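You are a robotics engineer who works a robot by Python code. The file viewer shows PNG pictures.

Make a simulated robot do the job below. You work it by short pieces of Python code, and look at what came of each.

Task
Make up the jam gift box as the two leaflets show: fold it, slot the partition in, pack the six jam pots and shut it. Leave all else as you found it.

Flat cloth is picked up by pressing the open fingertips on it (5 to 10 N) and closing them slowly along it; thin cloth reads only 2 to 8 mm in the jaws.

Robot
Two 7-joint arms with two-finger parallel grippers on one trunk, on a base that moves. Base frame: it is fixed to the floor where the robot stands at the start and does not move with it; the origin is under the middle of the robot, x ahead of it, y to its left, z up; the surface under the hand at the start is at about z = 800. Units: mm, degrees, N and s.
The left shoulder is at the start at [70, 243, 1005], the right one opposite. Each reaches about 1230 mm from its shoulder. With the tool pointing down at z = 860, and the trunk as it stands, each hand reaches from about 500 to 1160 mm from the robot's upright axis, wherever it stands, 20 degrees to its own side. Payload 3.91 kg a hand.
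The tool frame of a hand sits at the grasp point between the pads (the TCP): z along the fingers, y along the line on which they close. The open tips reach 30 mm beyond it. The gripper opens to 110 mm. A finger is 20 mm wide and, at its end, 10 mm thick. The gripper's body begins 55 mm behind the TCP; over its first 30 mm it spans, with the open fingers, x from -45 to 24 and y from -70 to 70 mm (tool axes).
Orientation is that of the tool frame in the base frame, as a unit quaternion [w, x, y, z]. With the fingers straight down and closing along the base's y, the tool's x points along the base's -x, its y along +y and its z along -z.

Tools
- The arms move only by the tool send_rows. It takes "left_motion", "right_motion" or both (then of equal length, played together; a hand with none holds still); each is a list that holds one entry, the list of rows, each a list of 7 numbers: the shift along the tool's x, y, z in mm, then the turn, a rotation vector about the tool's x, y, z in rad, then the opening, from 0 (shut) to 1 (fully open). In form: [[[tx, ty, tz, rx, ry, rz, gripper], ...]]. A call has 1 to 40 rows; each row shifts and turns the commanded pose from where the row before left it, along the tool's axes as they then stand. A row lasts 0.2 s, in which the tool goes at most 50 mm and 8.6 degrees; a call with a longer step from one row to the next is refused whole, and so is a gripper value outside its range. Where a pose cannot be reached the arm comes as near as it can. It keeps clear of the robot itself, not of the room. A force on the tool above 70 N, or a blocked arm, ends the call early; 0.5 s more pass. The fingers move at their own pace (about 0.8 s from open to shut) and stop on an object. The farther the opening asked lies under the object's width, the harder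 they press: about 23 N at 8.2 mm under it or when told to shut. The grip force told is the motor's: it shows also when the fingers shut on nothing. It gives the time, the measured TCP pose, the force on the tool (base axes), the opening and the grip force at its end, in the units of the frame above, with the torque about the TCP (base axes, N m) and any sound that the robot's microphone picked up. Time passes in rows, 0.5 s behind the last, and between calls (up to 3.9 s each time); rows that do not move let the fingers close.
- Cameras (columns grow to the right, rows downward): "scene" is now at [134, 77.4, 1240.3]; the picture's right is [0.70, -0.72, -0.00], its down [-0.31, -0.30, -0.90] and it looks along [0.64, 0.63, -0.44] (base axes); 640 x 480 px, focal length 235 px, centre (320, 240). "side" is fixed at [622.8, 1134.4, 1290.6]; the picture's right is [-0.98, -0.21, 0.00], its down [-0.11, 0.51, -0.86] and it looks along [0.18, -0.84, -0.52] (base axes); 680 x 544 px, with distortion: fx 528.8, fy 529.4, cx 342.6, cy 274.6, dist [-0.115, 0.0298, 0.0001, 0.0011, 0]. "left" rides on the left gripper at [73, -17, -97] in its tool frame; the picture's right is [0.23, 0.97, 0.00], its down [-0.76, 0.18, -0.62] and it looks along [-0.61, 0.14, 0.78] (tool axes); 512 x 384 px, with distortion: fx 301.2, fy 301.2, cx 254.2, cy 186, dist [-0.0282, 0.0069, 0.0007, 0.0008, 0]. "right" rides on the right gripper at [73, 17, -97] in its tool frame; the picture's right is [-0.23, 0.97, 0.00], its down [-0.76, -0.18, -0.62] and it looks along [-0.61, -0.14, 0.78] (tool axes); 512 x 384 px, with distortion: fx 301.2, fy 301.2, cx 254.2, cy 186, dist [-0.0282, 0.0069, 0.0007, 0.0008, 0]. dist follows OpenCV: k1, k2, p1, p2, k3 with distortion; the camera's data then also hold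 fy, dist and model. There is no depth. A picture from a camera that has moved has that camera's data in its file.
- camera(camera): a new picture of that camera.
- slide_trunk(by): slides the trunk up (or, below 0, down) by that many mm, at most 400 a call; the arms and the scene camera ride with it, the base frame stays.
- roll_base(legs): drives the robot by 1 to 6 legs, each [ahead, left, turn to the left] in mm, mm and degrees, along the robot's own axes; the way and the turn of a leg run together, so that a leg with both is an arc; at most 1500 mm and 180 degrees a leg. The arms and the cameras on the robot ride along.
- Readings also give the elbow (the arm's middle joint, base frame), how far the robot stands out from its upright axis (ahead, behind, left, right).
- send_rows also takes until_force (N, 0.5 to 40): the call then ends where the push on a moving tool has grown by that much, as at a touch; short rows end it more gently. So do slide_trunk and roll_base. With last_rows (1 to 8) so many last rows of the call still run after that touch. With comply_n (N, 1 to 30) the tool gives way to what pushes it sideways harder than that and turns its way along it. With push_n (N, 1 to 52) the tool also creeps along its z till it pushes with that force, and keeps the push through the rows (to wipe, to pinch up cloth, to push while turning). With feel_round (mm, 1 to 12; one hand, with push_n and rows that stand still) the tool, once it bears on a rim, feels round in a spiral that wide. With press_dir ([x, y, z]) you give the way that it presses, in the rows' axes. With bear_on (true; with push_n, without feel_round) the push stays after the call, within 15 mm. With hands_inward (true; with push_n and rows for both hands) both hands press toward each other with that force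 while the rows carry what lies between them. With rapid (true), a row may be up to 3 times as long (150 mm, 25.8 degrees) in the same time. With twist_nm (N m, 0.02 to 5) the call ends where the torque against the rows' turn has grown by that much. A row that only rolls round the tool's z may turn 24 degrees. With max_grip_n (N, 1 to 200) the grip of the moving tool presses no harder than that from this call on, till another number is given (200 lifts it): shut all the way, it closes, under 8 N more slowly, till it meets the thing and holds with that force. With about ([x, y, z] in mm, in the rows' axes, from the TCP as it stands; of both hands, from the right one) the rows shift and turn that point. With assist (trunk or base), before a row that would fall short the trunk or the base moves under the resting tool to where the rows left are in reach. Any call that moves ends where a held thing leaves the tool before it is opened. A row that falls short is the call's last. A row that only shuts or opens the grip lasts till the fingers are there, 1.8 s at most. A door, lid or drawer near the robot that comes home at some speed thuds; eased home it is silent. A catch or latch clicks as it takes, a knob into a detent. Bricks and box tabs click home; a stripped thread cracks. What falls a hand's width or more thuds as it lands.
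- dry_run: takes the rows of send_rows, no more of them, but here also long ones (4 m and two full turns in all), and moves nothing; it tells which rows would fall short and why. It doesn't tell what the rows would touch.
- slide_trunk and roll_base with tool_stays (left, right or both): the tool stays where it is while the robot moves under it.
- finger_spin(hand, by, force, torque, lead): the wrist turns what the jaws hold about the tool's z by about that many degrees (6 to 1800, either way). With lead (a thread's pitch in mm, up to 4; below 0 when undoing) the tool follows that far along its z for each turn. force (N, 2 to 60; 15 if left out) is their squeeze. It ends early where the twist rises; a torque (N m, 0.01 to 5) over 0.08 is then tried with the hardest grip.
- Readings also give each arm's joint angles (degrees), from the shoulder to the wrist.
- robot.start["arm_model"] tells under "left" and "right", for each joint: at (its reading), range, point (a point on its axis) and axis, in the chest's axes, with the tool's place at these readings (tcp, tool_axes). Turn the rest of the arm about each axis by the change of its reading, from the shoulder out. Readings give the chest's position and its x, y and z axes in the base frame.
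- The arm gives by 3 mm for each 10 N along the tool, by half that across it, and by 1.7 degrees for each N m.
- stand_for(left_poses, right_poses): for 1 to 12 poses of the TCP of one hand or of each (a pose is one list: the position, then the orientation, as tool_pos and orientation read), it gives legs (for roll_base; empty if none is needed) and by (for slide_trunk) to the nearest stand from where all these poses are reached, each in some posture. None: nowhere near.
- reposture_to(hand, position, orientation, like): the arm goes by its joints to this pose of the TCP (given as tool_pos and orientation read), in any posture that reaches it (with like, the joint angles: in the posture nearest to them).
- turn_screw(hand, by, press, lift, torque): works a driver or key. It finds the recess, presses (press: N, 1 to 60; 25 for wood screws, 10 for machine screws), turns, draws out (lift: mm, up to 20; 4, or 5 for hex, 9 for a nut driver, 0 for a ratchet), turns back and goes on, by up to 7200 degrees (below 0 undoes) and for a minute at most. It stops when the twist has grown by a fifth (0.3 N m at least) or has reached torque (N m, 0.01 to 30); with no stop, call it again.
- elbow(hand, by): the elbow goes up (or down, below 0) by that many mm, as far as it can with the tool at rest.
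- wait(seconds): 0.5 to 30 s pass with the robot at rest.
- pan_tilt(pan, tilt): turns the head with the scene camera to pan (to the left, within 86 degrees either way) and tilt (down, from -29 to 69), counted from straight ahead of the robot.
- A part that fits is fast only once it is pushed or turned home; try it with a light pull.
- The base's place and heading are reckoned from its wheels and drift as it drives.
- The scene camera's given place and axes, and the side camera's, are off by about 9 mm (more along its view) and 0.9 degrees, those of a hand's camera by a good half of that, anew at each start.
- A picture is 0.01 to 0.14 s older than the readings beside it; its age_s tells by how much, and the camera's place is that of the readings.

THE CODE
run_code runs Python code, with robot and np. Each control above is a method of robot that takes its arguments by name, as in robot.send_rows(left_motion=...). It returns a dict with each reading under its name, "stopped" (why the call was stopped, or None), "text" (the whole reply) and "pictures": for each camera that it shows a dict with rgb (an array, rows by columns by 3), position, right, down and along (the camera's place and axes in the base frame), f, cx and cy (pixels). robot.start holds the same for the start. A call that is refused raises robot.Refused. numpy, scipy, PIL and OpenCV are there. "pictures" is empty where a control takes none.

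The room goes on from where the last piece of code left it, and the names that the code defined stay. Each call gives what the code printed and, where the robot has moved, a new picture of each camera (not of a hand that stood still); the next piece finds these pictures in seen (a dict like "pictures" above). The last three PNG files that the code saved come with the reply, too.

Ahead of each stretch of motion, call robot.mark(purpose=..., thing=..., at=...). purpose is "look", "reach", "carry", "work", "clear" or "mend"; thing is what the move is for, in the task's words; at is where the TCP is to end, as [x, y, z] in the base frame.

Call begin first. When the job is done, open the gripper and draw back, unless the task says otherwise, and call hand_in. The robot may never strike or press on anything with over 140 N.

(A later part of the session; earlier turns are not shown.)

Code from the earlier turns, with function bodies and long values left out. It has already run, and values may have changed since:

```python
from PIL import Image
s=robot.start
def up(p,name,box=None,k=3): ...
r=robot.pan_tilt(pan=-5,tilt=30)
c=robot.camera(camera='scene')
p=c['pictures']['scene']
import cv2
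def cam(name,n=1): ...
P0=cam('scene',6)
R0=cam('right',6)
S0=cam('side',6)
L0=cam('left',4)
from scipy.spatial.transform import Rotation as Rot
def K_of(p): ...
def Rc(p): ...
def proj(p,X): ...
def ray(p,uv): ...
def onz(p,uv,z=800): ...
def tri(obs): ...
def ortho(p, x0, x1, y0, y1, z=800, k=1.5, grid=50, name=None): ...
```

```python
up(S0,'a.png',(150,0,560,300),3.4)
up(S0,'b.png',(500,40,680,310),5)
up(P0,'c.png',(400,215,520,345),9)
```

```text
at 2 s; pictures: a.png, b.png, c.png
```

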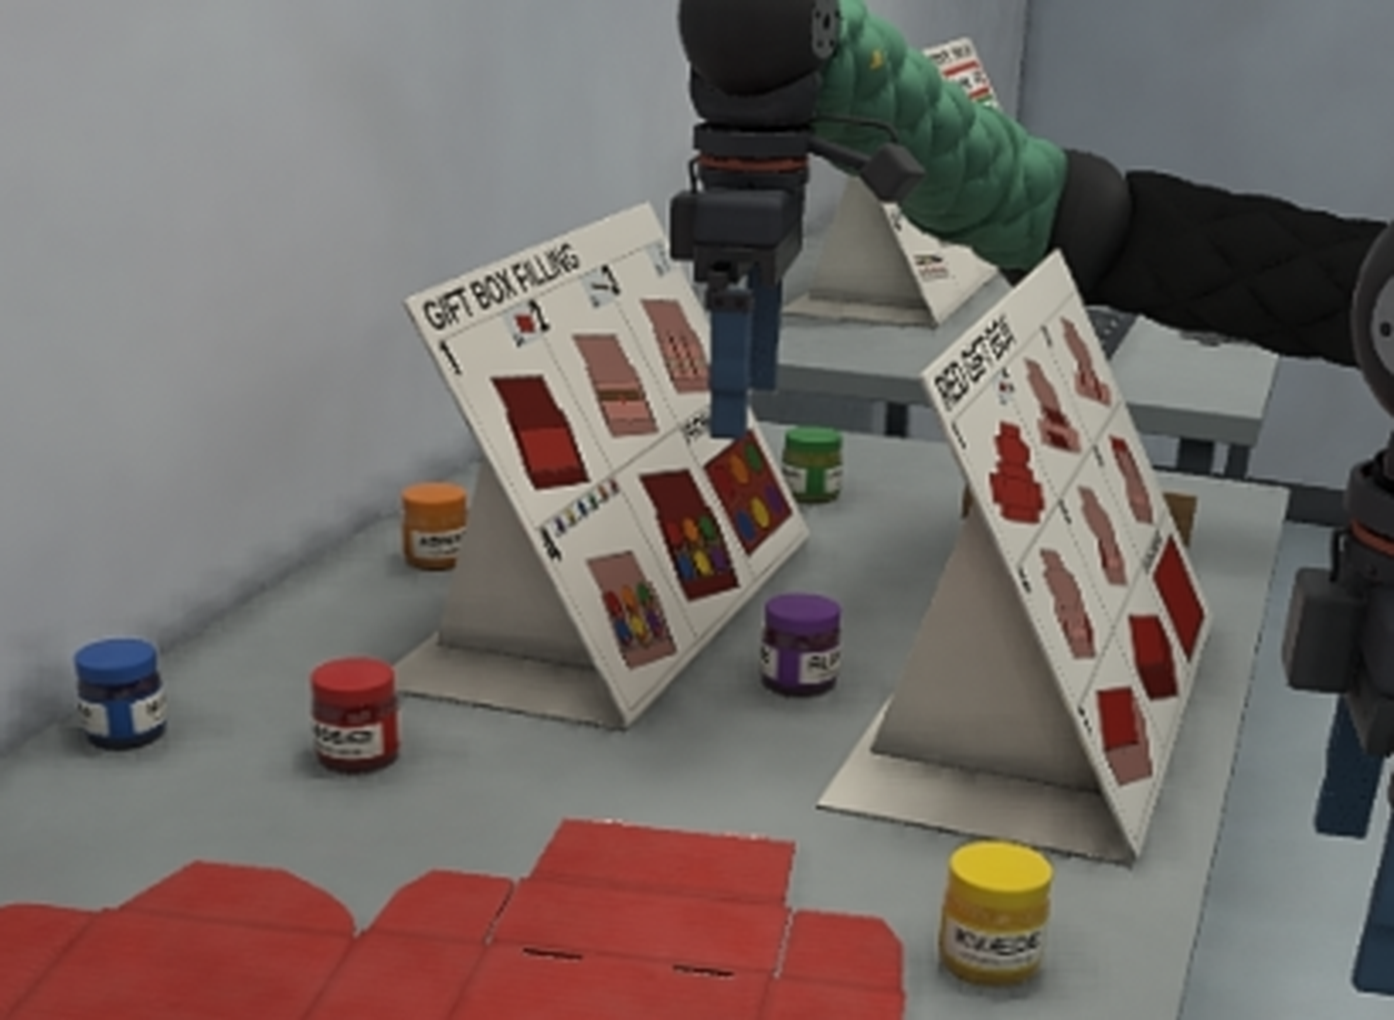

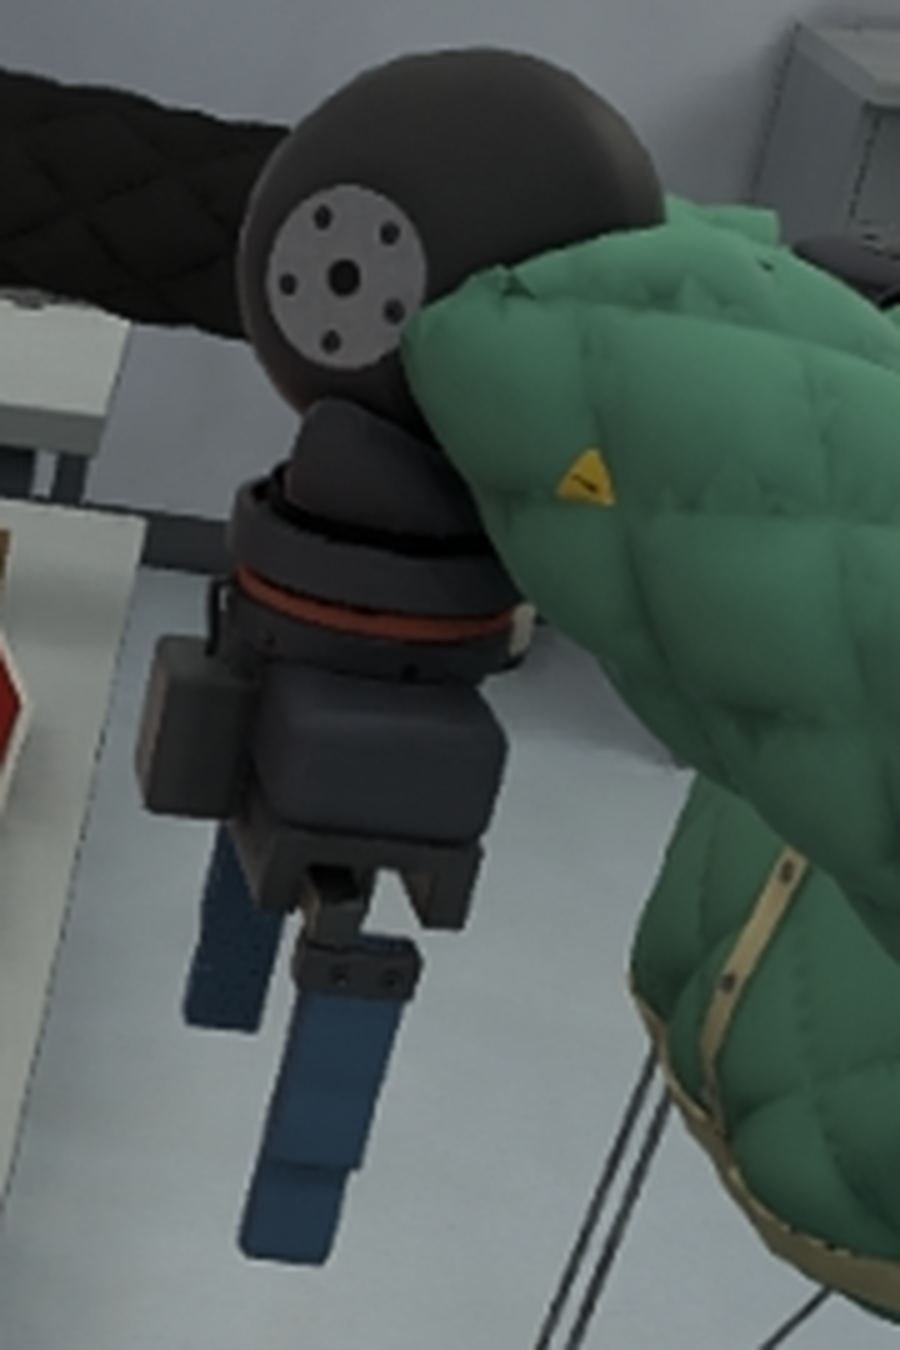

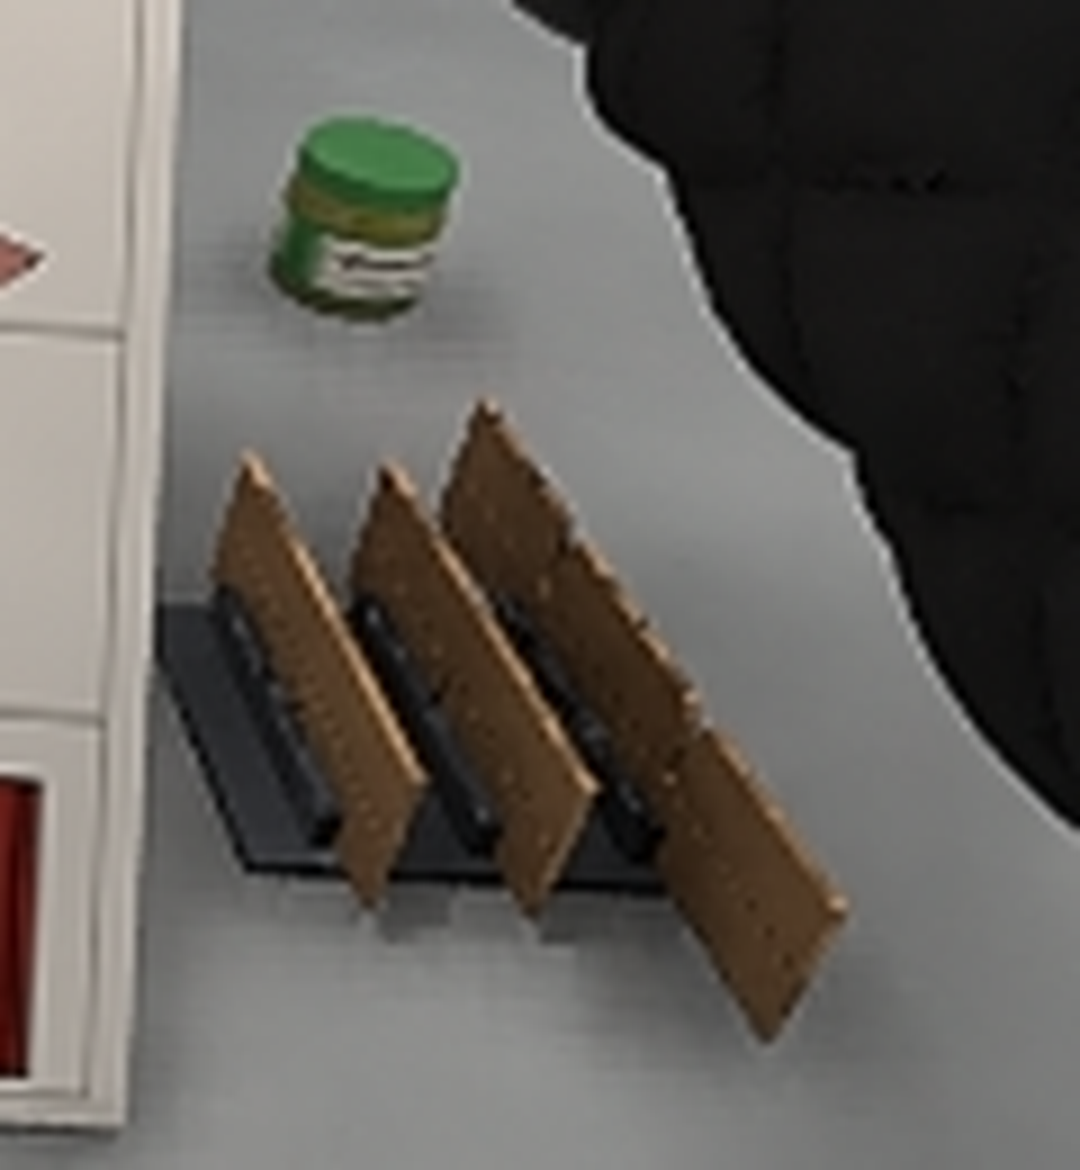

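```python
np.set_printoptions(precision=1,suppress=True,linewidth=160)
def sa(u,v): return (150+u/3.4-.5, v/3.4-.5)
def pa(u,v): return (210+u/6-.5,180+v/6-.5)
for n,a,b in [('TL',sa(922,375),pa(60,48)),('TR',sa(1058,250),pa(1268,85)),('BL',sa(1135,860),pa(38,880)),('BR',sa(1210,620),pa(1222,960)),
              ('2TL',sa(403,300),(280,156)),('2TR',sa(650,203),(407.5,158)),('green',sa(813,436),(400+378/9-.5,215+155/9-.5)),('yellow',sa(1001,865),(166,287.5))]:
    print(n,*tri([(S0,a),(P0,b)]))
for n,a in [('2BL',sa(625,727)),('2BR',sa(808,535)),('2foot',sa(385,690)),('1foot',sa(818,806))]: print(n,onz(S0,a,800))
for n,a in dict(blue=sa(117,658),red=sa(353,677),purple=sa(803,608),orange=sa(435,493),green=sa(813,436),yellow=sa(1001,865)).items(): print(n,onz(S0,a,864))
print('purple',tri([(S0,sa(803,608)),(R0,(151,33))]))
print('red',tri([(S0,sa(353,677)),(R0,(372,214))]))
print('yellow',tri([(S0,sa(1001,865)),(L0,(35,172))]))
def pc(u,v): return (400+u/9-.5,215+v/9-.5)
for n,a,z in [('s1 near bottom',pc(370,915),803),('s2 near bottom',pc(532,922),803),('long near bottom',pc(768,1048),803),('s1 near top',pc(428,780),860),('s1 far top',pc(248,452),860),('s2 near top',pc(597,790),860),('s2 far top',pc(387,462),860),('long near top',pc(845,905),860),('long far top',pc(485,400),860)]:
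    print(n,onz(P0,a,z))
ortho(P0,300,1400,-700,900,k=0.8,grid=100,name='a.png')
ortho(S0,300,1400,-700,900,k=0.8,grid=100,name='b.png');
```

```text
TL [ 684.7  173.3 1063.3] [array([-0.7, -2.6]), array([-0.2,  2.1])]
TR [ 618.8 -259.7 1058.8] [array([-0.4, -2.7]), array([-0.8,  3.1])]
BL [539.1 196.2 795.4] [array([0.3, 0.3]), array([ 0.2, -0.4])]
BR [ 472.6 -237.6  785.3] [array([-0.3, -0.3]), array([-0.1,  0.6])]
2TL [1010.7   58.6 1066.5] [array([-0.5, -2.4]), array([-0.1,  1.5])]
2TR [ 947.  -367.4 1064.3] [array([-0.3, -2.9]), array([-0.6,  2.4])]
green [ 821.  -477.4  847.6] [array([-0.7, -2.2]), array([-0.5,  2. ])]
yellow [615.9 321.1 850.8] [array([0.3, 0.4]), array([ 0.2, -0.3])]
2BL [[865.   88.9 800. ]]
2BR [[ 800.4 -320.9  800. ]]
2foot [[1039.5   62.8  800. ]]
1foot [[726.8 175.2 800. ]]
blue [[1168.7  187.   864. ]]
red [[1010.9  187.7  864. ]]
purple [[760.3  17.6 864. ]]
orange [[1076.8 -173.2  864. ]]
green [[ 808.6 -394.6  864. ]]
yellow [[616.7 344.5 864. ]]
purple (array([754.5, -19.7, 849.2]), [array([4.5, 0.6]), array([ 5.5, 12.1])])
red (array([1015.2,  170. ,  852.9]), [array([1.4, 1.5]), array([0.5, 3.3])])
yellow (array([616.1, 324.9, 852.7]), [array([0.2, 0.4]), array([-0.6,  0.6])])
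s1 near bottom [[ 516.4 -319.7  803. ]]
s2 near bottom [[ 510.6 -360.3  803. ]]
long near bottom [[ 468.9 -394.4  803. ]]
s1 near top [[ 507.7 -313.8  860. ]]
s1 far top [[ 639.1 -334.2  860. ]]
s2 near top [[ 501.2 -352.6  860. ]]
s2 far top [[ 631.  -372.7  860. ]]
long near top [[ 462.8 -386.7  860. ]]
long far top [[ 658.9 -419.8  860. ]]
at 2 s; pictures: a.png, b.png
```

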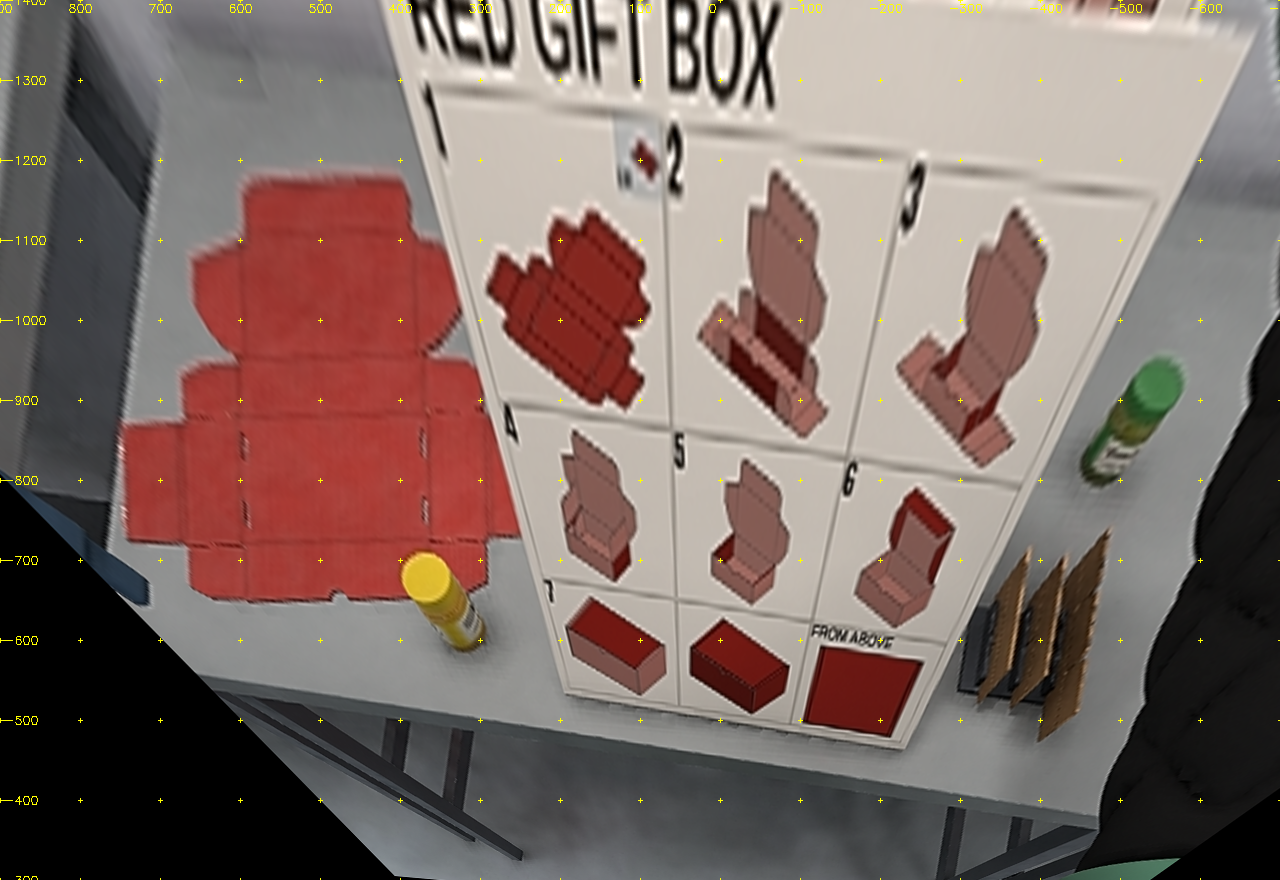

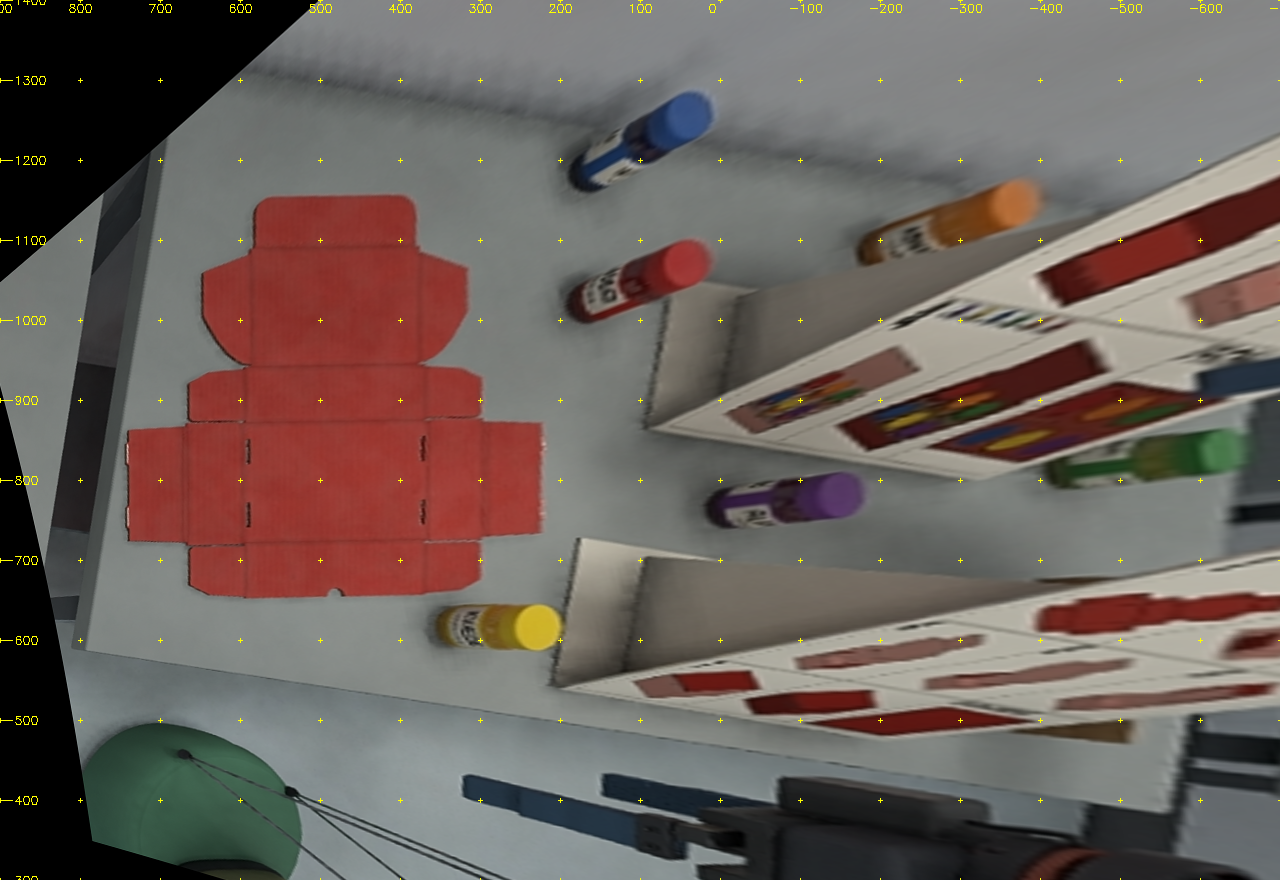

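```python
from scipy.optimize import least_squares
AM=s['arm_model']
def unit(v): v=np.array(v,float); return v/np.linalg.norm(v)
def rv(v): return Rot.from_rotvec(v).as_matrix()
def Rx(a): return rv([np.radians(a),0,0])
def Ry(a): return rv([0,np.radians(a),0])
def Rz(a): return rv([0,0,np.radians(a)])
def q2R(q): return Rot.from_quat([q[1],q[2],q[3],q[0]]).as_matrix()
def R2q(R): q=Rot.from_matrix(R).as_quat(); return [float(q[3]),float(q[0]),float(q[1]),float(q[2])]
def orth(M): u,_,vt=np.linalg.svd(M); return u@vt
DOWN=np.array([[-1.,0,0],[0,1,0],[0,0,-1]])
def rod(a,t):
    Kx=np.array([[0,-a[2],a[1]],[a[2],0,-a[0]],[-a[1],a[0],0]]); return np.eye(3)+np.sin(t)*Kx+(1-np.cos(t))*Kx@Kx
_AM={h:dict(ax=[unit(a) for a in AM[h]['axis']],pt=np.array(AM[h]['point']),at=np.array(AM[h]['at']),tcp=np.array(AM[h]['tcp']),R=orth(np.array(AM[h]['tool_axes']).T),rng=np.array(AM[h]['range'])) for h in AM}
def fk(h,q,chest,jac=False):
    m=_AM[h]; R=chest[1].copy(); t=np.array(chest[0],float); pts=[];axs=[]
    for i in range(7):
        pts.append(R@m['pt'][i]+t); axs.append(R@m['ax'][i])
        Ri=rod(m['ax'][i],np.radians(q[i]-m['at'][i])); t=t+R@(m['pt'][i]-Ri@m['pt'][i]); R=R@Ri
    p=R@m['tcp']+t; Rt=R@m['R']
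    if jac:
        J=np.array([np.r_[np.cross(a,p-x),a*300] for a,x in zip(axs,pts)]).T
        return p,Rt,np.array(pts),J
    return p,Rt,np.array(pts)
def chest_of(r): return (np.array(r['chest position'],float),orth(np.array(r['chest axes']).T))
def ik(h,p,R,chest,q0,n=60,pull=None):
    q=np.array(q0,float); rng=_AM[h]['rng']
    for it in range(n):
        pp,RR,pts,J=fk(h,q,chest,True)
        e=np.r_[p-pp,Rot.from_matrix(R@RR.T).as_rotvec()*300]
        if np.linalg.norm(e)<0.05 and pull is None: break
        act=np.ones(7)
        for _ in range(3):
            Ja=J*act; dq=np.degrees(Ja.T@np.linalg.solve(Ja@Ja.T+25*np.eye(6),e))
            bad=((q+dq<rng[:,0])&(dq<0))|((q+dq>rng[:,1])&(dq>0))
            if not bad.any(): break
            act[bad]=0.02
        if pull is not None and it<n-8:
            N=np.eye(7)-np.linalg.pinv(J)@J; dq+=0.3*N@(pull-q)
        m=np.abs(dq).max(); q=np.clip(q+dq*min(1,12/max(m,1e-9)),rng[:,0],rng[:,1])
    pp,RR,pts=fk(h,q,chest)
    return q,np.linalg.norm(np.r_[p-pp,Rot.from_matrix(R@RR.T).as_rotvec()*300]),pts
for h in ('left','right'):
    p,R,pts=fk(h,r[h+'_joint angles'],chest_of(r)); print(h,p,r[h+'_tool_pos'],pts[3],r[h+'_elbow'],pts[5])
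def leafpts():
    out=[]
    for TL,TR,BL,BR in [([685,175,1065],[619,-260,1065],[539,198,800],[473,-238,800]),([1011,60,1066],[947,-367,1066],[865,89,800],[800,-340,800])]:
        TL,TR,BL,BR=map(np.array,(TL,TR,BL,BR))
        for a in np.linspace(0,1,30):
            for b in np.linspace(0,1,20): out.append((1-b)*((1-a)*TL+a*TR)+b*((1-a)*BL+a*BR))
    return np.array(out)
LEAF=leafpts()
def segd(P,a,b):
    d=b-a; t=np.clip((P-a)@d/(d@d),0,1); return np.linalg.norm(P-a-t[:,None]*d,axis=1).min()
def armclear(pts): return min(segd(LEAF,pts[1],pts[3])-75,segd(LEAF,pts[3],pts[5])-55)
def family(h,p,R,chest,q0,step=3):
    q,e,pts=ik(h,p,R,chest,q0)
    if e>2: return [(q,e,pts)]
    out=[(q,e,pts)]; rng=_AM[h]['rng']
    for sg in (1,-1):
        qq=q.copy(); prev=None
        for i in range(70):
            J=fk(h,qq,chest,True)[3]; n=np.linalg.svd(J)[2][-1]
            n=n*np.sign(n[2])*sg if prev is None else n*np.sign(n@prev)
            prev=n; qn=qq+step*n
            if (qn<rng[:,0]).any() or (qn>rng[:,1]).any(): break
            qq,e,pts=ik(h,p,R,chest,qn)
            if e>2: break
            out.append((qq,e,pts)) if sg>0 else out.insert(0,(qq,e,pts))
    return out
for tz in (1300,1400):
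  ch=(np.array([60,560,tz]),Rz(-8))
  for h,p,R in [('right',[800,430,830],Rx(20)@Rz(90)@DOWN),('left',[710,535,830],Rz(-90)@DOWN),('right',[800,270,830],DOWN)]:
    F=family(h,np.array(p,float),R,ch,r[h+'_joint angles'])
    print(tz,h,p)
    for q,e,pts in F[::max(1,len(F)//5)]+[F[-1]]: print('   ',q,round(e,1),pts[3],round(armclear(pts)))
```

```text
left [466.1 508.  998.1] [472.6, 512.0, 990.8] [105.9 781.6 971.7] [104.5, 781.6, 973.6] [ 464.5  507.4 1188.1]
right [ 775.4   61.2 1047.3] [783.8, 66.4, 1041.5] [ 593.6 -373.2 1065.4] [591.5, -370.0, 1067.4] [ 774.3   60.9 1237.4]
1300 right [800, 430, 830]
    [ 102.5   13.3 -147.    98.8 -102.3   42.2 -172. ] 197.1 [ 591.7  130.2 1388.6] 81
    [ 102.5   13.3 -147.    98.8 -102.3   42.2 -172. ] 197.1 [ 591.7  130.2 1388.6] 81
1300 left [710, 535, 830]
    [ 106.3   14.1 -146.9  108.    93.1  -35.4    1.6] 0.0 [ 680.8  826.6 1425.9] 305
    [  93.    27.6 -127.2  108.    81.   -55.1    0.1] 0.0 [ 674.2  941.2 1310.5] 305
    [  75.5   34.9 -104.5  108.    71.4  -72.5   -4.6] 0.0 [ 637.1 1003.1 1181.9] 305
    [ 56.6  35.7 -80.9 108.   61.6 -87.7 -11.3] 0.0 [ 580.2 1017.1 1057.4] 305
    [  38.9   30.1  -58.4  108.    49.6 -101.8  -21. ] 0.0 [507.1 985.8 941.3] 305
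    [  25.1   19.1  -39.1  108.    33.4 -113.8  -35. ] 0.0 [423.8 907.7 847.3] 305
    [  24.2   18.   -37.6  108.    31.8 -114.6  -36.4] 0.0 [416.9 899.3 841.2] 305
1300 right [800, 270, 830]
    [ 103.8   23.1 -146.1   93.5  -74.1   40.4 -131.7] 0.0 [ 553.    46.5 1393.7] 27
    [  90.3   34.7 -122.6   93.5  -91.7   58.1 -128.8] 0.0 [ 505.9  -36.4 1285. ] -11
    [  72.2   39.8  -95.9   93.5 -105.    74.3 -131.4] 0.0 [ 456.9  -64.8 1164.1] -50
    [  53.3   37.8  -68.9   93.5 -118.1   89.2 -137.3] 0.0 [ 411.1  -44.2 1044.8] -47
    [  37.5   28.9  -43.8   93.6 -134.2  103.  -147.4] 0.0 [370.8  27.4 932.9] -48
    [  27.6   14.9  -22.9   93.6 -154.9  113.5 -162.9] 0.0 [345.1 146.2 851.6] -21
    [  26.7   12.5  -20.    93.6 -158.4  114.6 -165.6] 0.0 [343.  167.1 843.5] -13
1400 right [800, 430, 830]
    [  88.5   12.  -147.    94.5 -105.7   41.1 -172. ] 214.0 [ 601.6  141.9 1359.4] 77
    [  88.5   12.  -147.    94.5 -105.7   41.1 -172. ] 214.0 [ 601.6  141.9 1359.4] 77
1400 left [710, 535, 830]
    [  96.    13.6 -146.4  100.9   85.4  -34.8    4.4] 0.0 [ 694.8  819.6 1431.6] 305
    [  76.    30.1 -115.9  100.9   70.   -60.9   -3.2] 0.0 [ 651.2  962.5 1273.8] 305
    [ 50.5  33.6 -82.2 100.9  55.6 -82.  -14.5] 0.0 [ 557.3 1003.1 1110.4] 305
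    [ 27.1  24.4 -50.2 100.9  37.  -99.5 -31. ] 0.0 [434.5 949.7 967.3] 305
    [  12.4    5.6  -24.6  100.9   11.3 -110.   -55. ] 0.0 [311.6 805.7 883.7] 305
    [   6.7  -17.4   -3.4  100.9  -17.5 -108.6  -82. ] 0.0 [231.7 613.3 894.7] 305
    [   6.5  -21.7    0.5  100.9  -22.4 -107.   -86.6] 0.0 [224.2 578.  907.1] 304
1400 right [800, 270, 830]
    [  94.5   21.1 -145.8   86.5  -77.7   37.1 -131.2] 0.0 [ 570.5   62.5 1413.5] 35
    [  81.6   32.2 -121.6   86.5  -95.9   54.3 -129.8] 0.0 [ 513.7  -15.9 1314.7] -2
    [  64.4   36.8  -94.5   86.5 -110.1   70.  -133.9] 0.0 [ 452.8  -40.8 1203.1] -41
    [  46.6   34.5  -67.3   86.5 -124.1   84.  -141.2] 0.0 [ 395.4  -15.6 1092.9] -49
    [  31.9   25.4  -41.9   86.5 -141.    96.4 -152.6] 0.0 [346.   60.9 992.8] -34
    [  23.    11.3  -20.1   86.5 -161.8  105.  -168.4] 0.0 [316.3 182.9 925.1] 3
    [  22.6   10.1  -18.6   86.5 -163.5  105.4 -169.8] 0.0 [315.1 193.4 921.9] 6
at 2 s; pictures: none, as the robot has not moved
```

```python
qL=r['left_joint angles']; qR=r['right_joint angles']
keys=[('right','hold',[800,410,830],Rx(15)@DOWN),('right','side',[800,275,830],DOWN),('right','side lean',[800,270,880],Rx(25)@DOWN),
      ('left','front',[710,540,830],Rz(-90)@DOWN),('left','front lean',[710,540,880],Ry(-30)@Rz(-90)@DOWN),('left','ear',[888,625,830],Rz(-90)@DOWN),('left','tuck',[1110,480,830],Rz(-90)@DOWN),('left','side',[800,690,830],DOWN),('left','sidelean',[800,690,880],Rx(-30)@DOWN)]
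for st_ in [(100,740,-18,1330),(120,820,-25,1330)]:
  print('STAND',st_)
  ch=(np.array([st_[0],st_[1],st_[3]]),Rz(st_[2]))
  for h,n,p,R in keys:
    F=family(h,np.array(p,float),R,ch,[70,35,-95,100,70,-70,60] if h=='left' else [70,35,-95,100,-105,70,-110],step=5)
    print(h,n,len(F))
    for q,e,pts in [min(F,key=lambda f:abs(f[0][2]-t)) for t in (-130,-100,-70)]: print('      ',q,round(e,1),pts[3],round(armclear(pts)))
```

```text
STAND (100, 740, -18, 1330)
right hold 43
       [  91.4   27.1 -129.4   89.   -70.9   42.6 -148.8] 0.0 [ 485.   123.2 1321.6] 61
       [  72.9   34.6 -100.5   89.   -91.2   61.2 -145.1] 0.0 [ 420.2   86.3 1189.5] 31
       [  52.2   33.1  -69.7   89.  -108.    79.6 -148.4] 0.0 [ 365.1  116.1 1052.8] 34
right side 36
       [  91.7   32.6 -129.4   86.4  -85.    52.2 -146.5] 0.0 [ 449.    86.9 1323.4] 9
       [  72.6   39.5  -98.5   86.4 -102.7   70.4 -147.9] 0.0 [ 384.8   57.1 1195.3] -19
       [  54.1   38.1  -70.2   86.4 -117.1   85.  -153.3] 0.0 [ 342.2   81.6 1080.1] -16
right side lean 29
       [  87.5   40.9 -118.2   83.7  -59.8   53.2 -171.1] 0.0 [ 389.    40.5 1296. ] -6
       [  77.    43.7 -101.2   83.7  -71.4   61.3 -166.7] 0.0 [ 360.2   31.4 1231.5] -22
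       [  56.7   42.5  -69.3   83.7  -89.4   77.1 -163.9] 0.0 [ 322.1   52.5 1110.6] -51
left front 39
       [  92.1   18.7 -129.4  103.8   82.2  -51.8   14.8] 0.0 [ 774.2  925.6 1332.8] 310
       [ 68.5  28.6 -99.  103.8  67.  -76.4   7.4] 0.0 [ 738.  1022.3 1151.2] 310
       [ 45.8  26.7 -70.7 103.8  52.1 -95.2  -3.6] 0.0 [ 649.6 1036.5  997.4] 310
left front lean 53
       [  95.3   15.4 -131.1  114.1   49.6  -69.7   43.1] 0.0 [ 771.3  895.  1361. ] 309
       [ 68.   27.7 -99.9 114.1  35.8 -90.4  20.7] 0.0 [ 737.  1014.9 1145.4] 309
       [  41.9   25.7  -70.6  114.1   18.7 -102.1   -1.8] 0.0 [ 626.5 1034.9  970.1] 309
left ear 56
       [  91.3   27.1 -128.5   89.    92.9  -52.1  -11.7] 0.0 [ 771.6 1004.5 1325.1] 441
       [ 72.   34.4 -98.6  89.   75.3 -71.5 -13.9] 0.0 [ 739.8 1072.9 1187.6] 441
       [ 53.5  33.  -71.2  89.   60.6 -86.9 -20.3] 0.0 [ 685.2 1080.5 1065. ] 441
left tuck 83
       [  75.7   -5.4 -131.5   11.9  127.5  -68.7  -56.8] 0.0 [ 697.8  714.6 1180.2] 378
       [  72.9   -4.  -100.2   11.9   95.5  -71.9  -55.5] 0.0 [ 697.3  719.1 1172.1] 378
       [ 69.8  -4.3 -68.6  11.9  63.9 -75.2 -56.1] 0.0 [ 694.2  719.2 1163.2] 378
left side 40
       [  91.7   35.6 -129.2  104.4   81.2  -52.7   89.1] 0.0 [ 757.4 1083.1 1327.1] 474
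       [ 69.6  43.3 -98.9 104.4  69.6 -72.2  83.5] 0.0 [ 711.8 1154.2 1185.4] 474
       [ 48.6  41.9 -71.3 104.4  59.1 -87.2  76.2] 0.0 [ 650.  1165.6 1063.6] 474
left sidelean 52
       [  95.2   45.9 -131.6  110.2   86.8  -23.6   78.5] 0.0 [ 724.1 1175.7 1348.2] 566
       [  71.6   53.4 -100.2  110.2   78.9  -41.7   74.3] 0.0 [ 676.4 1237.6 1219.2] 566
       [ 49.   52.4 -71.5 110.2  72.9 -55.9  69.6] 0.0 [ 624.6 1249.2 1110.3] 566
STAND (120, 820, -25, 1330)
right hold 38
       [  90.7   24.4 -128.9   84.3  -66.5   45.4 -159.2] 0.0 [ 445.9  178.3 1316.7] 79
       [  73.3   31.6 -100.3   84.3  -88.5   63.3 -154.4] 0.0 [ 381.6  148.7 1188.3] 59
       [  53.5   30.   -69.6   84.3 -106.9   81.5 -156.9] 0.0 [ 333.3  184.3 1053.7] 64
right side 31
       [  90.8   28.7 -128.8   80.   -81.    52.9 -157. ] 0.0 [ 416.2  151.9 1316.9] 21
       [  75.2   35.  -101.7   80.   -98.9   68.7 -157. ] 0.0 [ 359.5  127.8 1206.8] 4
       [  55.8   33.8  -70.1   80.  -117.2   85.1 -162.5] 0.0 [ 317.1  157.2 1079.3] 8
right side lean 1
       [  58.    36.7  -67.9   75.8  -90.    82.  -172. ] 2.8 [ 304.5  136.5 1103.3] -52
       [  58.    36.7  -67.9   75.8  -90.    82.  -172. ] 2.8 [ 304.5  136.5 1103.3] -52
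       [  58.    36.7  -67.9   75.8  -90.    82.  -172. ] 2.8 [ 304.5  136.5 1103.3] -52
left front 40
       [  91.6   18.6 -128.6  102.3   83.   -52.4   20.3] 0.0 [ 811.6  921.  1328.5] 310
       [  70.6   27.7 -101.1  102.3   68.8  -74.6   14.1] 0.0 [ 792.8 1011.7 1165.7] 310
       [ 45.7  25.9 -69.7 102.3  51.8 -95.5   2.2] 0.0 [ 700.1 1039.9  994.8] 310
left front lean 53
       [  94.8   14.4 -130.1  111.7   53.4  -71.8   46.7] 0.0 [ 803.1  882.4 1357.6] 309
       [ 67.9  26.2 -98.9 111.7  37.6 -93.4  25.6] 0.0 [ 784.6 1000.7 1142.6] 309
       [  42.4   23.9  -70.1  111.7   18.6 -105.2    3.4] 0.0 [ 678.8 1030.8  969. ] 309
left ear 56
       [  93.1   27.4 -131.5   90.3   94.   -50.    -4.8] 0.0 [ 818.9 1004.6 1339. ] 441
       [  74.    35.6 -101.7   90.3   76.6  -69.5   -6.7] 0.0 [ 798.3 1082.4 1202.7] 441
       [ 52.9  34.5 -70.7  90.3  60.6 -86.9 -13.6] 0.0 [ 739.8 1101.1 1065.2] 441
left tuck 84
       [  78.8    0.6 -131.5   21.6  126.4  -65.5  -48.1] 0.0 [ 745.2  767.4 1207. ] 378
       [  73.8    3.  -100.5   21.6   94.8  -71.1  -45.8] 0.0 [ 744.8  783.6 1178.4] 378
       [ 68.1   2.5 -68.9  21.6  63.9 -77.2 -47. ] 0.0 [ 734.1  785.4 1146.9] 378
left side 41
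       [  91.2   36.4 -128.6  105.7   79.9  -53.4   97.2] 0.0 [ 813.2 1088.2 1323.1] 474
       [  71.4   43.6 -101.7  105.7   69.9  -70.7   91.9] 0.0 [ 780.5 1157.9 1196.9] 474
       [ 47.6  42.4 -70.7 105.7  58.6 -87.6  83.6] 0.0 [ 713.3 1181.4 1060.2] 474
left sidelean 58
       [  94.7   47.  -131.3  112.9   72.8  -24.2   97.3] 0.0 [ 789.5 1185.9 1344.1] 566
       [  70.8   54.3 -100.   112.9   70.9  -41.4   86.9] 0.0 [ 747.9 1252.2 1216.7] 566
       [ 47.9  53.3 -71.4 112.9  67.  -54.9  80. ] 0.0 [ 696.7 1270.5 1109.2] 566
at 2 s; pictures: none, as the robot has not moved
```

```python
ST={}
def upd(r):
    ST.update({k:v for k,v in r.items() if k!='pictures'}); return r
def show(r,hands=('left','right')):
    print('t',r.get('time'),'stopped:',r.get('stopped'))
    for h in hands:
        if h+'_tool_pos' not in r: continue
        R=q2R(r[h+'_orientation'])
        print(' ',h,'p',r[h+'_tool_pos'],'z',np.round(R[:,2],3).tolist(),'y',np.round(R[:,1],3).tolist(),'F',r[h+'_ft_force'],'M',r[h+'_moment'],'open',r[h+'_opening'],'g',r[h+'_gripper_force'])
        pts=fk(h,r[h+'_joint angles'],chest_of(r))[2]
        print('     q',r[h+'_joint angles'],'elb',r[h+'_elbow'],'leafclear',round(armclear(pts)))
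    known=('time','left_','right_','trunk travel','robot x','stands out','chest','head pan')
    for l in r['text'].split('\n'):
        if l and not l.startswith(known): print('  >>',l)
robot.mark(purpose="reach",thing="gift box blank",at=[784,66,1366])
r=upd(robot.slide_trunk(by=325)); show(r); print(r['chest position'])
R1=cam('right',5); P1=cam('scene',4); L1=cam('left',3); S1=cam('side',2)
up(np.rot90(R1['rgb'],2).copy(),'a.png',(150,80,512,384),3.6)
up(P1,'b.png',(120,190,520,440),3.4)
```

```text
t 6.0 stopped: None
  left p [473.0, 513.0, 1314.8] z [0.0, -0.002, -1.0] y [-0.002, 1.0, -0.002] F [0.1, -0.4, -1.0] M [0.0, 0.0, -0.01] open 109.9 g 0.0
     q [2.9, 84.3, 25.1, 130.1, 104.0, -114.8, 42.1] elb [104.7, 781.9, 1293.2] leafclear 545
  right p [784.3, 67.7, 1364.0] z [-0.002, 0.0, -1.0] y [0.002, 1.0, -0.0] F [0.2, 0.5, 0.4] M [0.0, 0.0, -0.04] open 110.0 g 0.0
     q [95.3, 17.7, -71.9, 88.2, -85.6, 109.6, -108.0] elb [590.8, -373.9, 1387.3] leafclear 266
[9.8, 6.0, 1328.5]
at 6 s; pictures: scene, right, left, side, a.png, b.png
```

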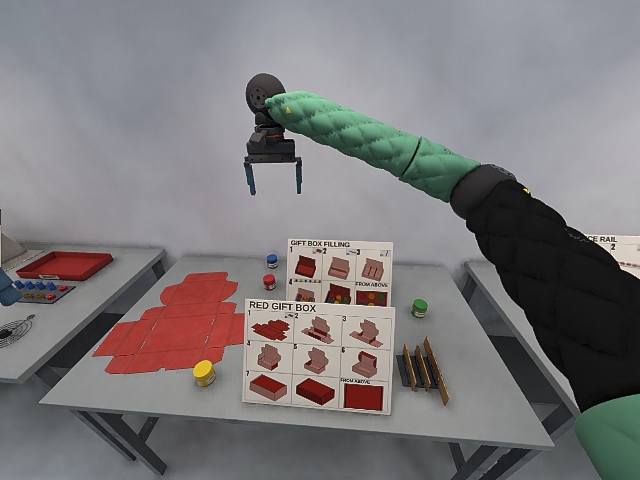

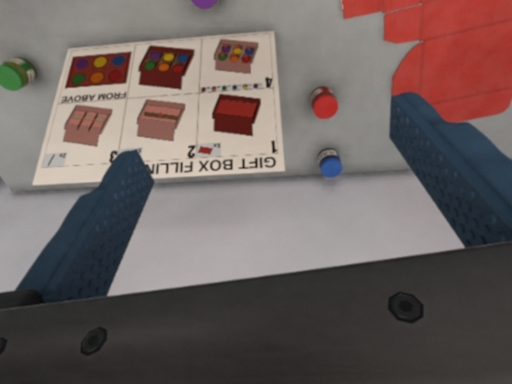

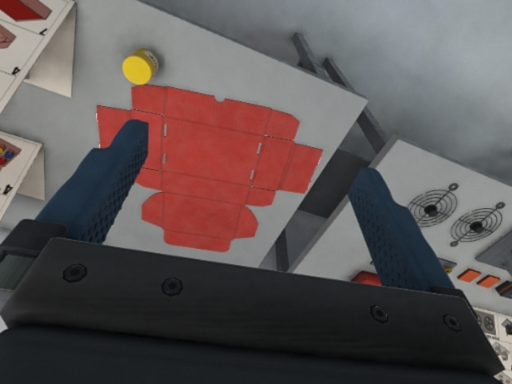

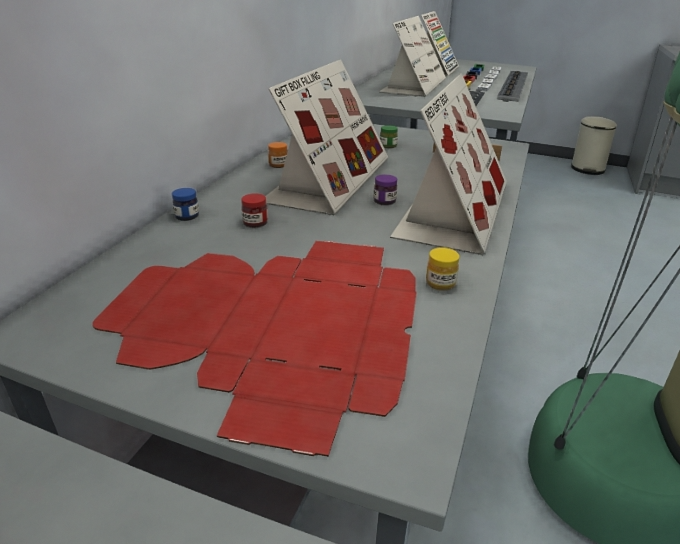

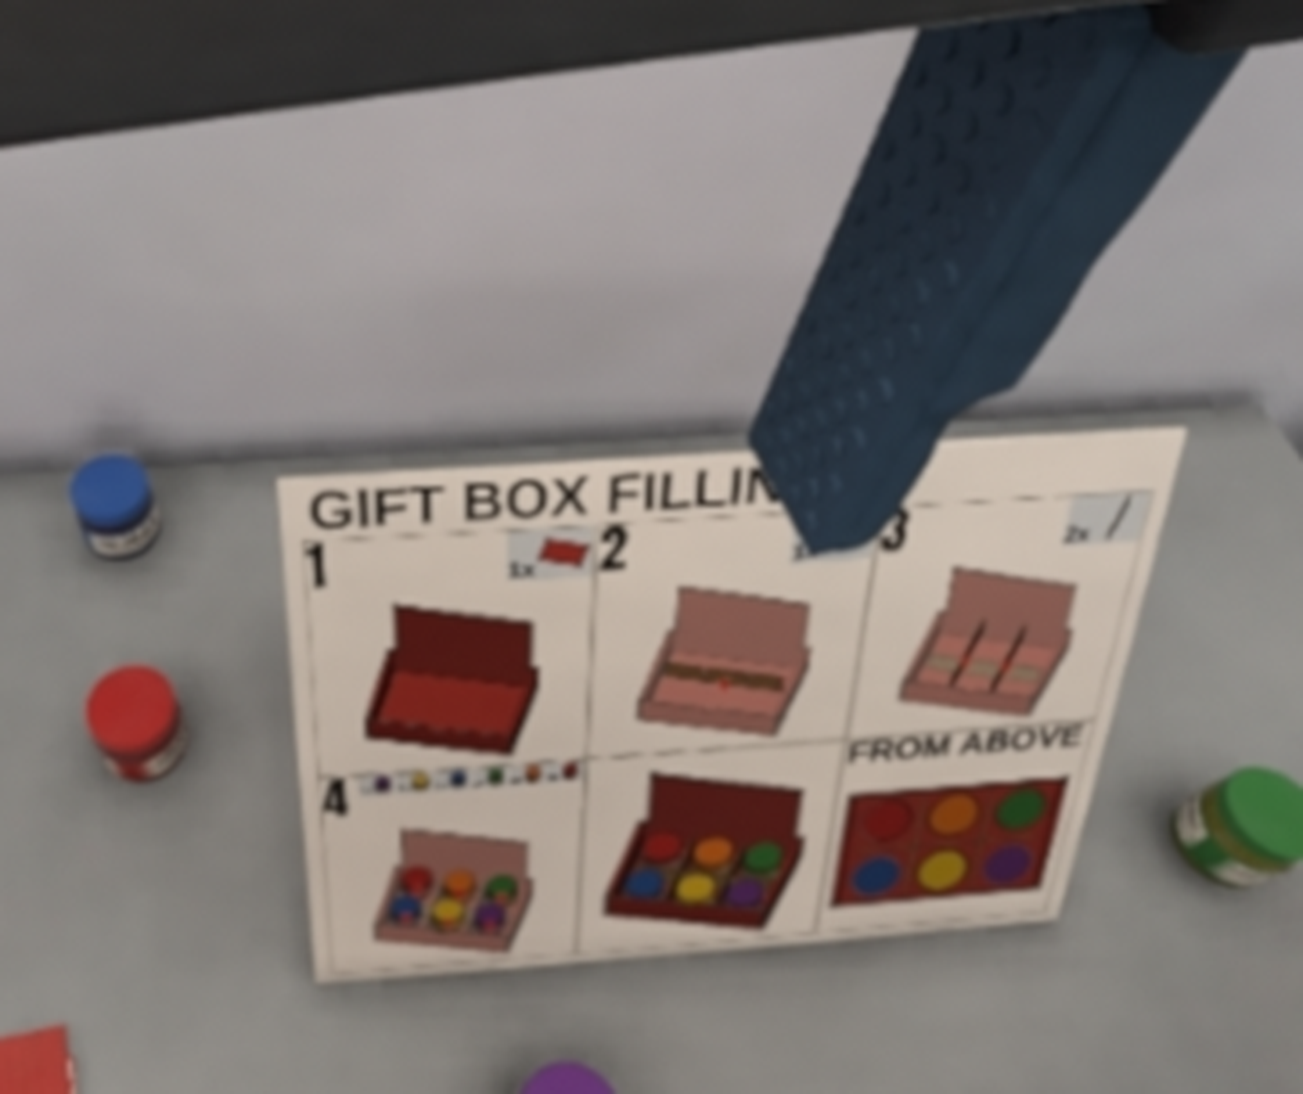

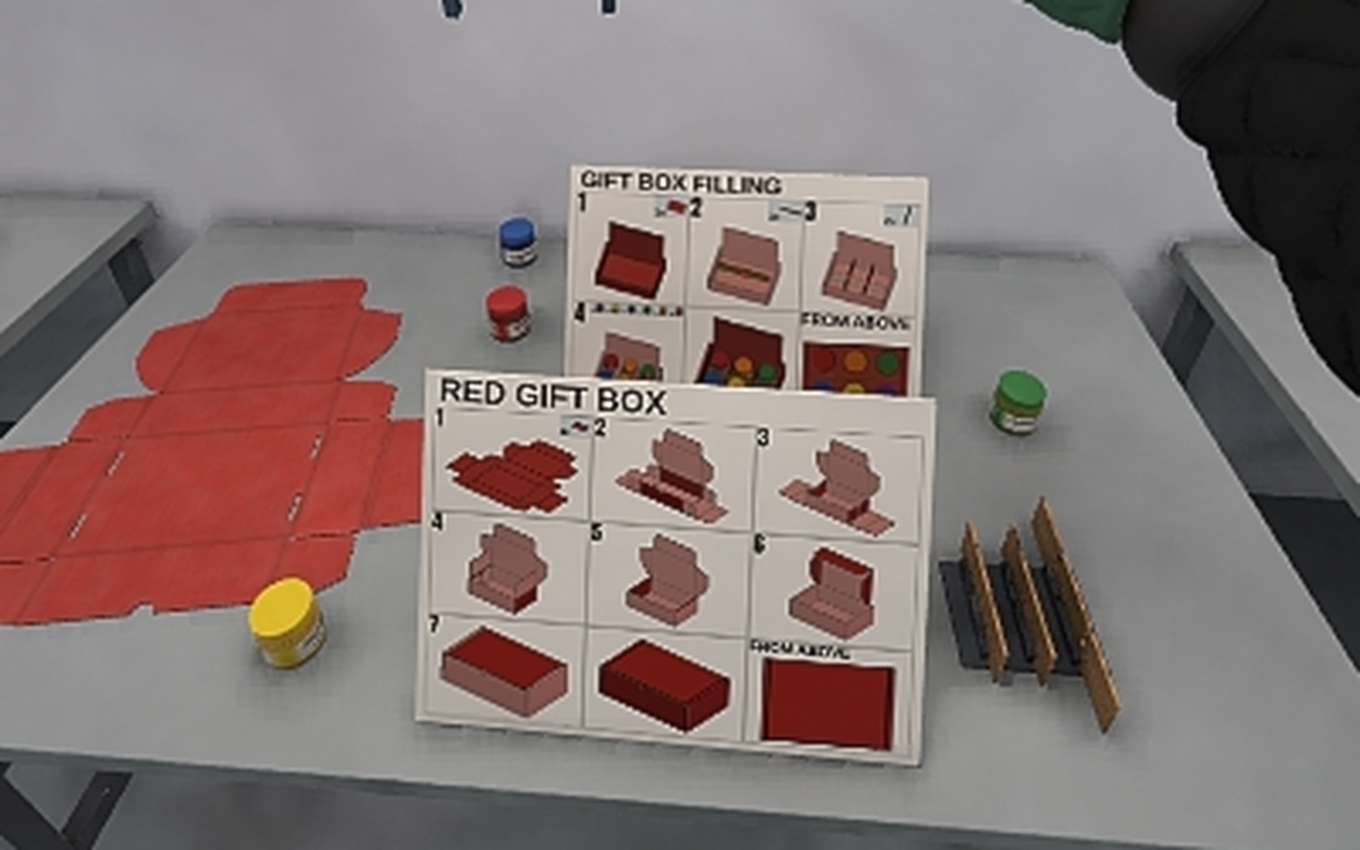

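```python
robot.mark(purpose="reach",thing="gift box blank",at=[894,621,1364])
r=upd(robot.roll_base(legs=[[20,770,-15]])); show(r); print(r['robot x, y, heading'],r['chest position'])
r=upd(robot.pan_tilt(pan=-8,tilt=48))
R2=cam('right',4); P2=cam('scene',4); L2=cam('left',3); S2=cam('side',2)
```

```text
t 11.9 stopped: None
  left p [713.7, 1127.0, 1316.5] z [-0.002, 0.0, -1.0] y [0.262, 0.965, -0.0] F [0.4, -0.3, 0.9] M [-0.01, -0.01, 0.0] open 109.9 g 0.0
     q [3.0, 84.5, 25.1, 130.2, 104.2, -114.7, 42.2] elb [431.0, 1485.3, 1295.9] leafclear 867
  right p [896.2, 615.6, 1364.6] z [-0.002, 0.002, -1.0] y [0.26, 0.966, 0.002] F [-1.1, 0.5, -0.2] M [0.01, 0.01, 0.02] open 110.0 g 0.0
     q [95.3, 17.8, -71.8, 88.4, -85.5, 109.6, -107.9] elb [597.6, 239.8, 1391.4] leafclear 266
[125.2, 757.9, -14.7] [136.1, 758.0, 1328.4]
at 13 s; pictures: scene, right, left, side
```

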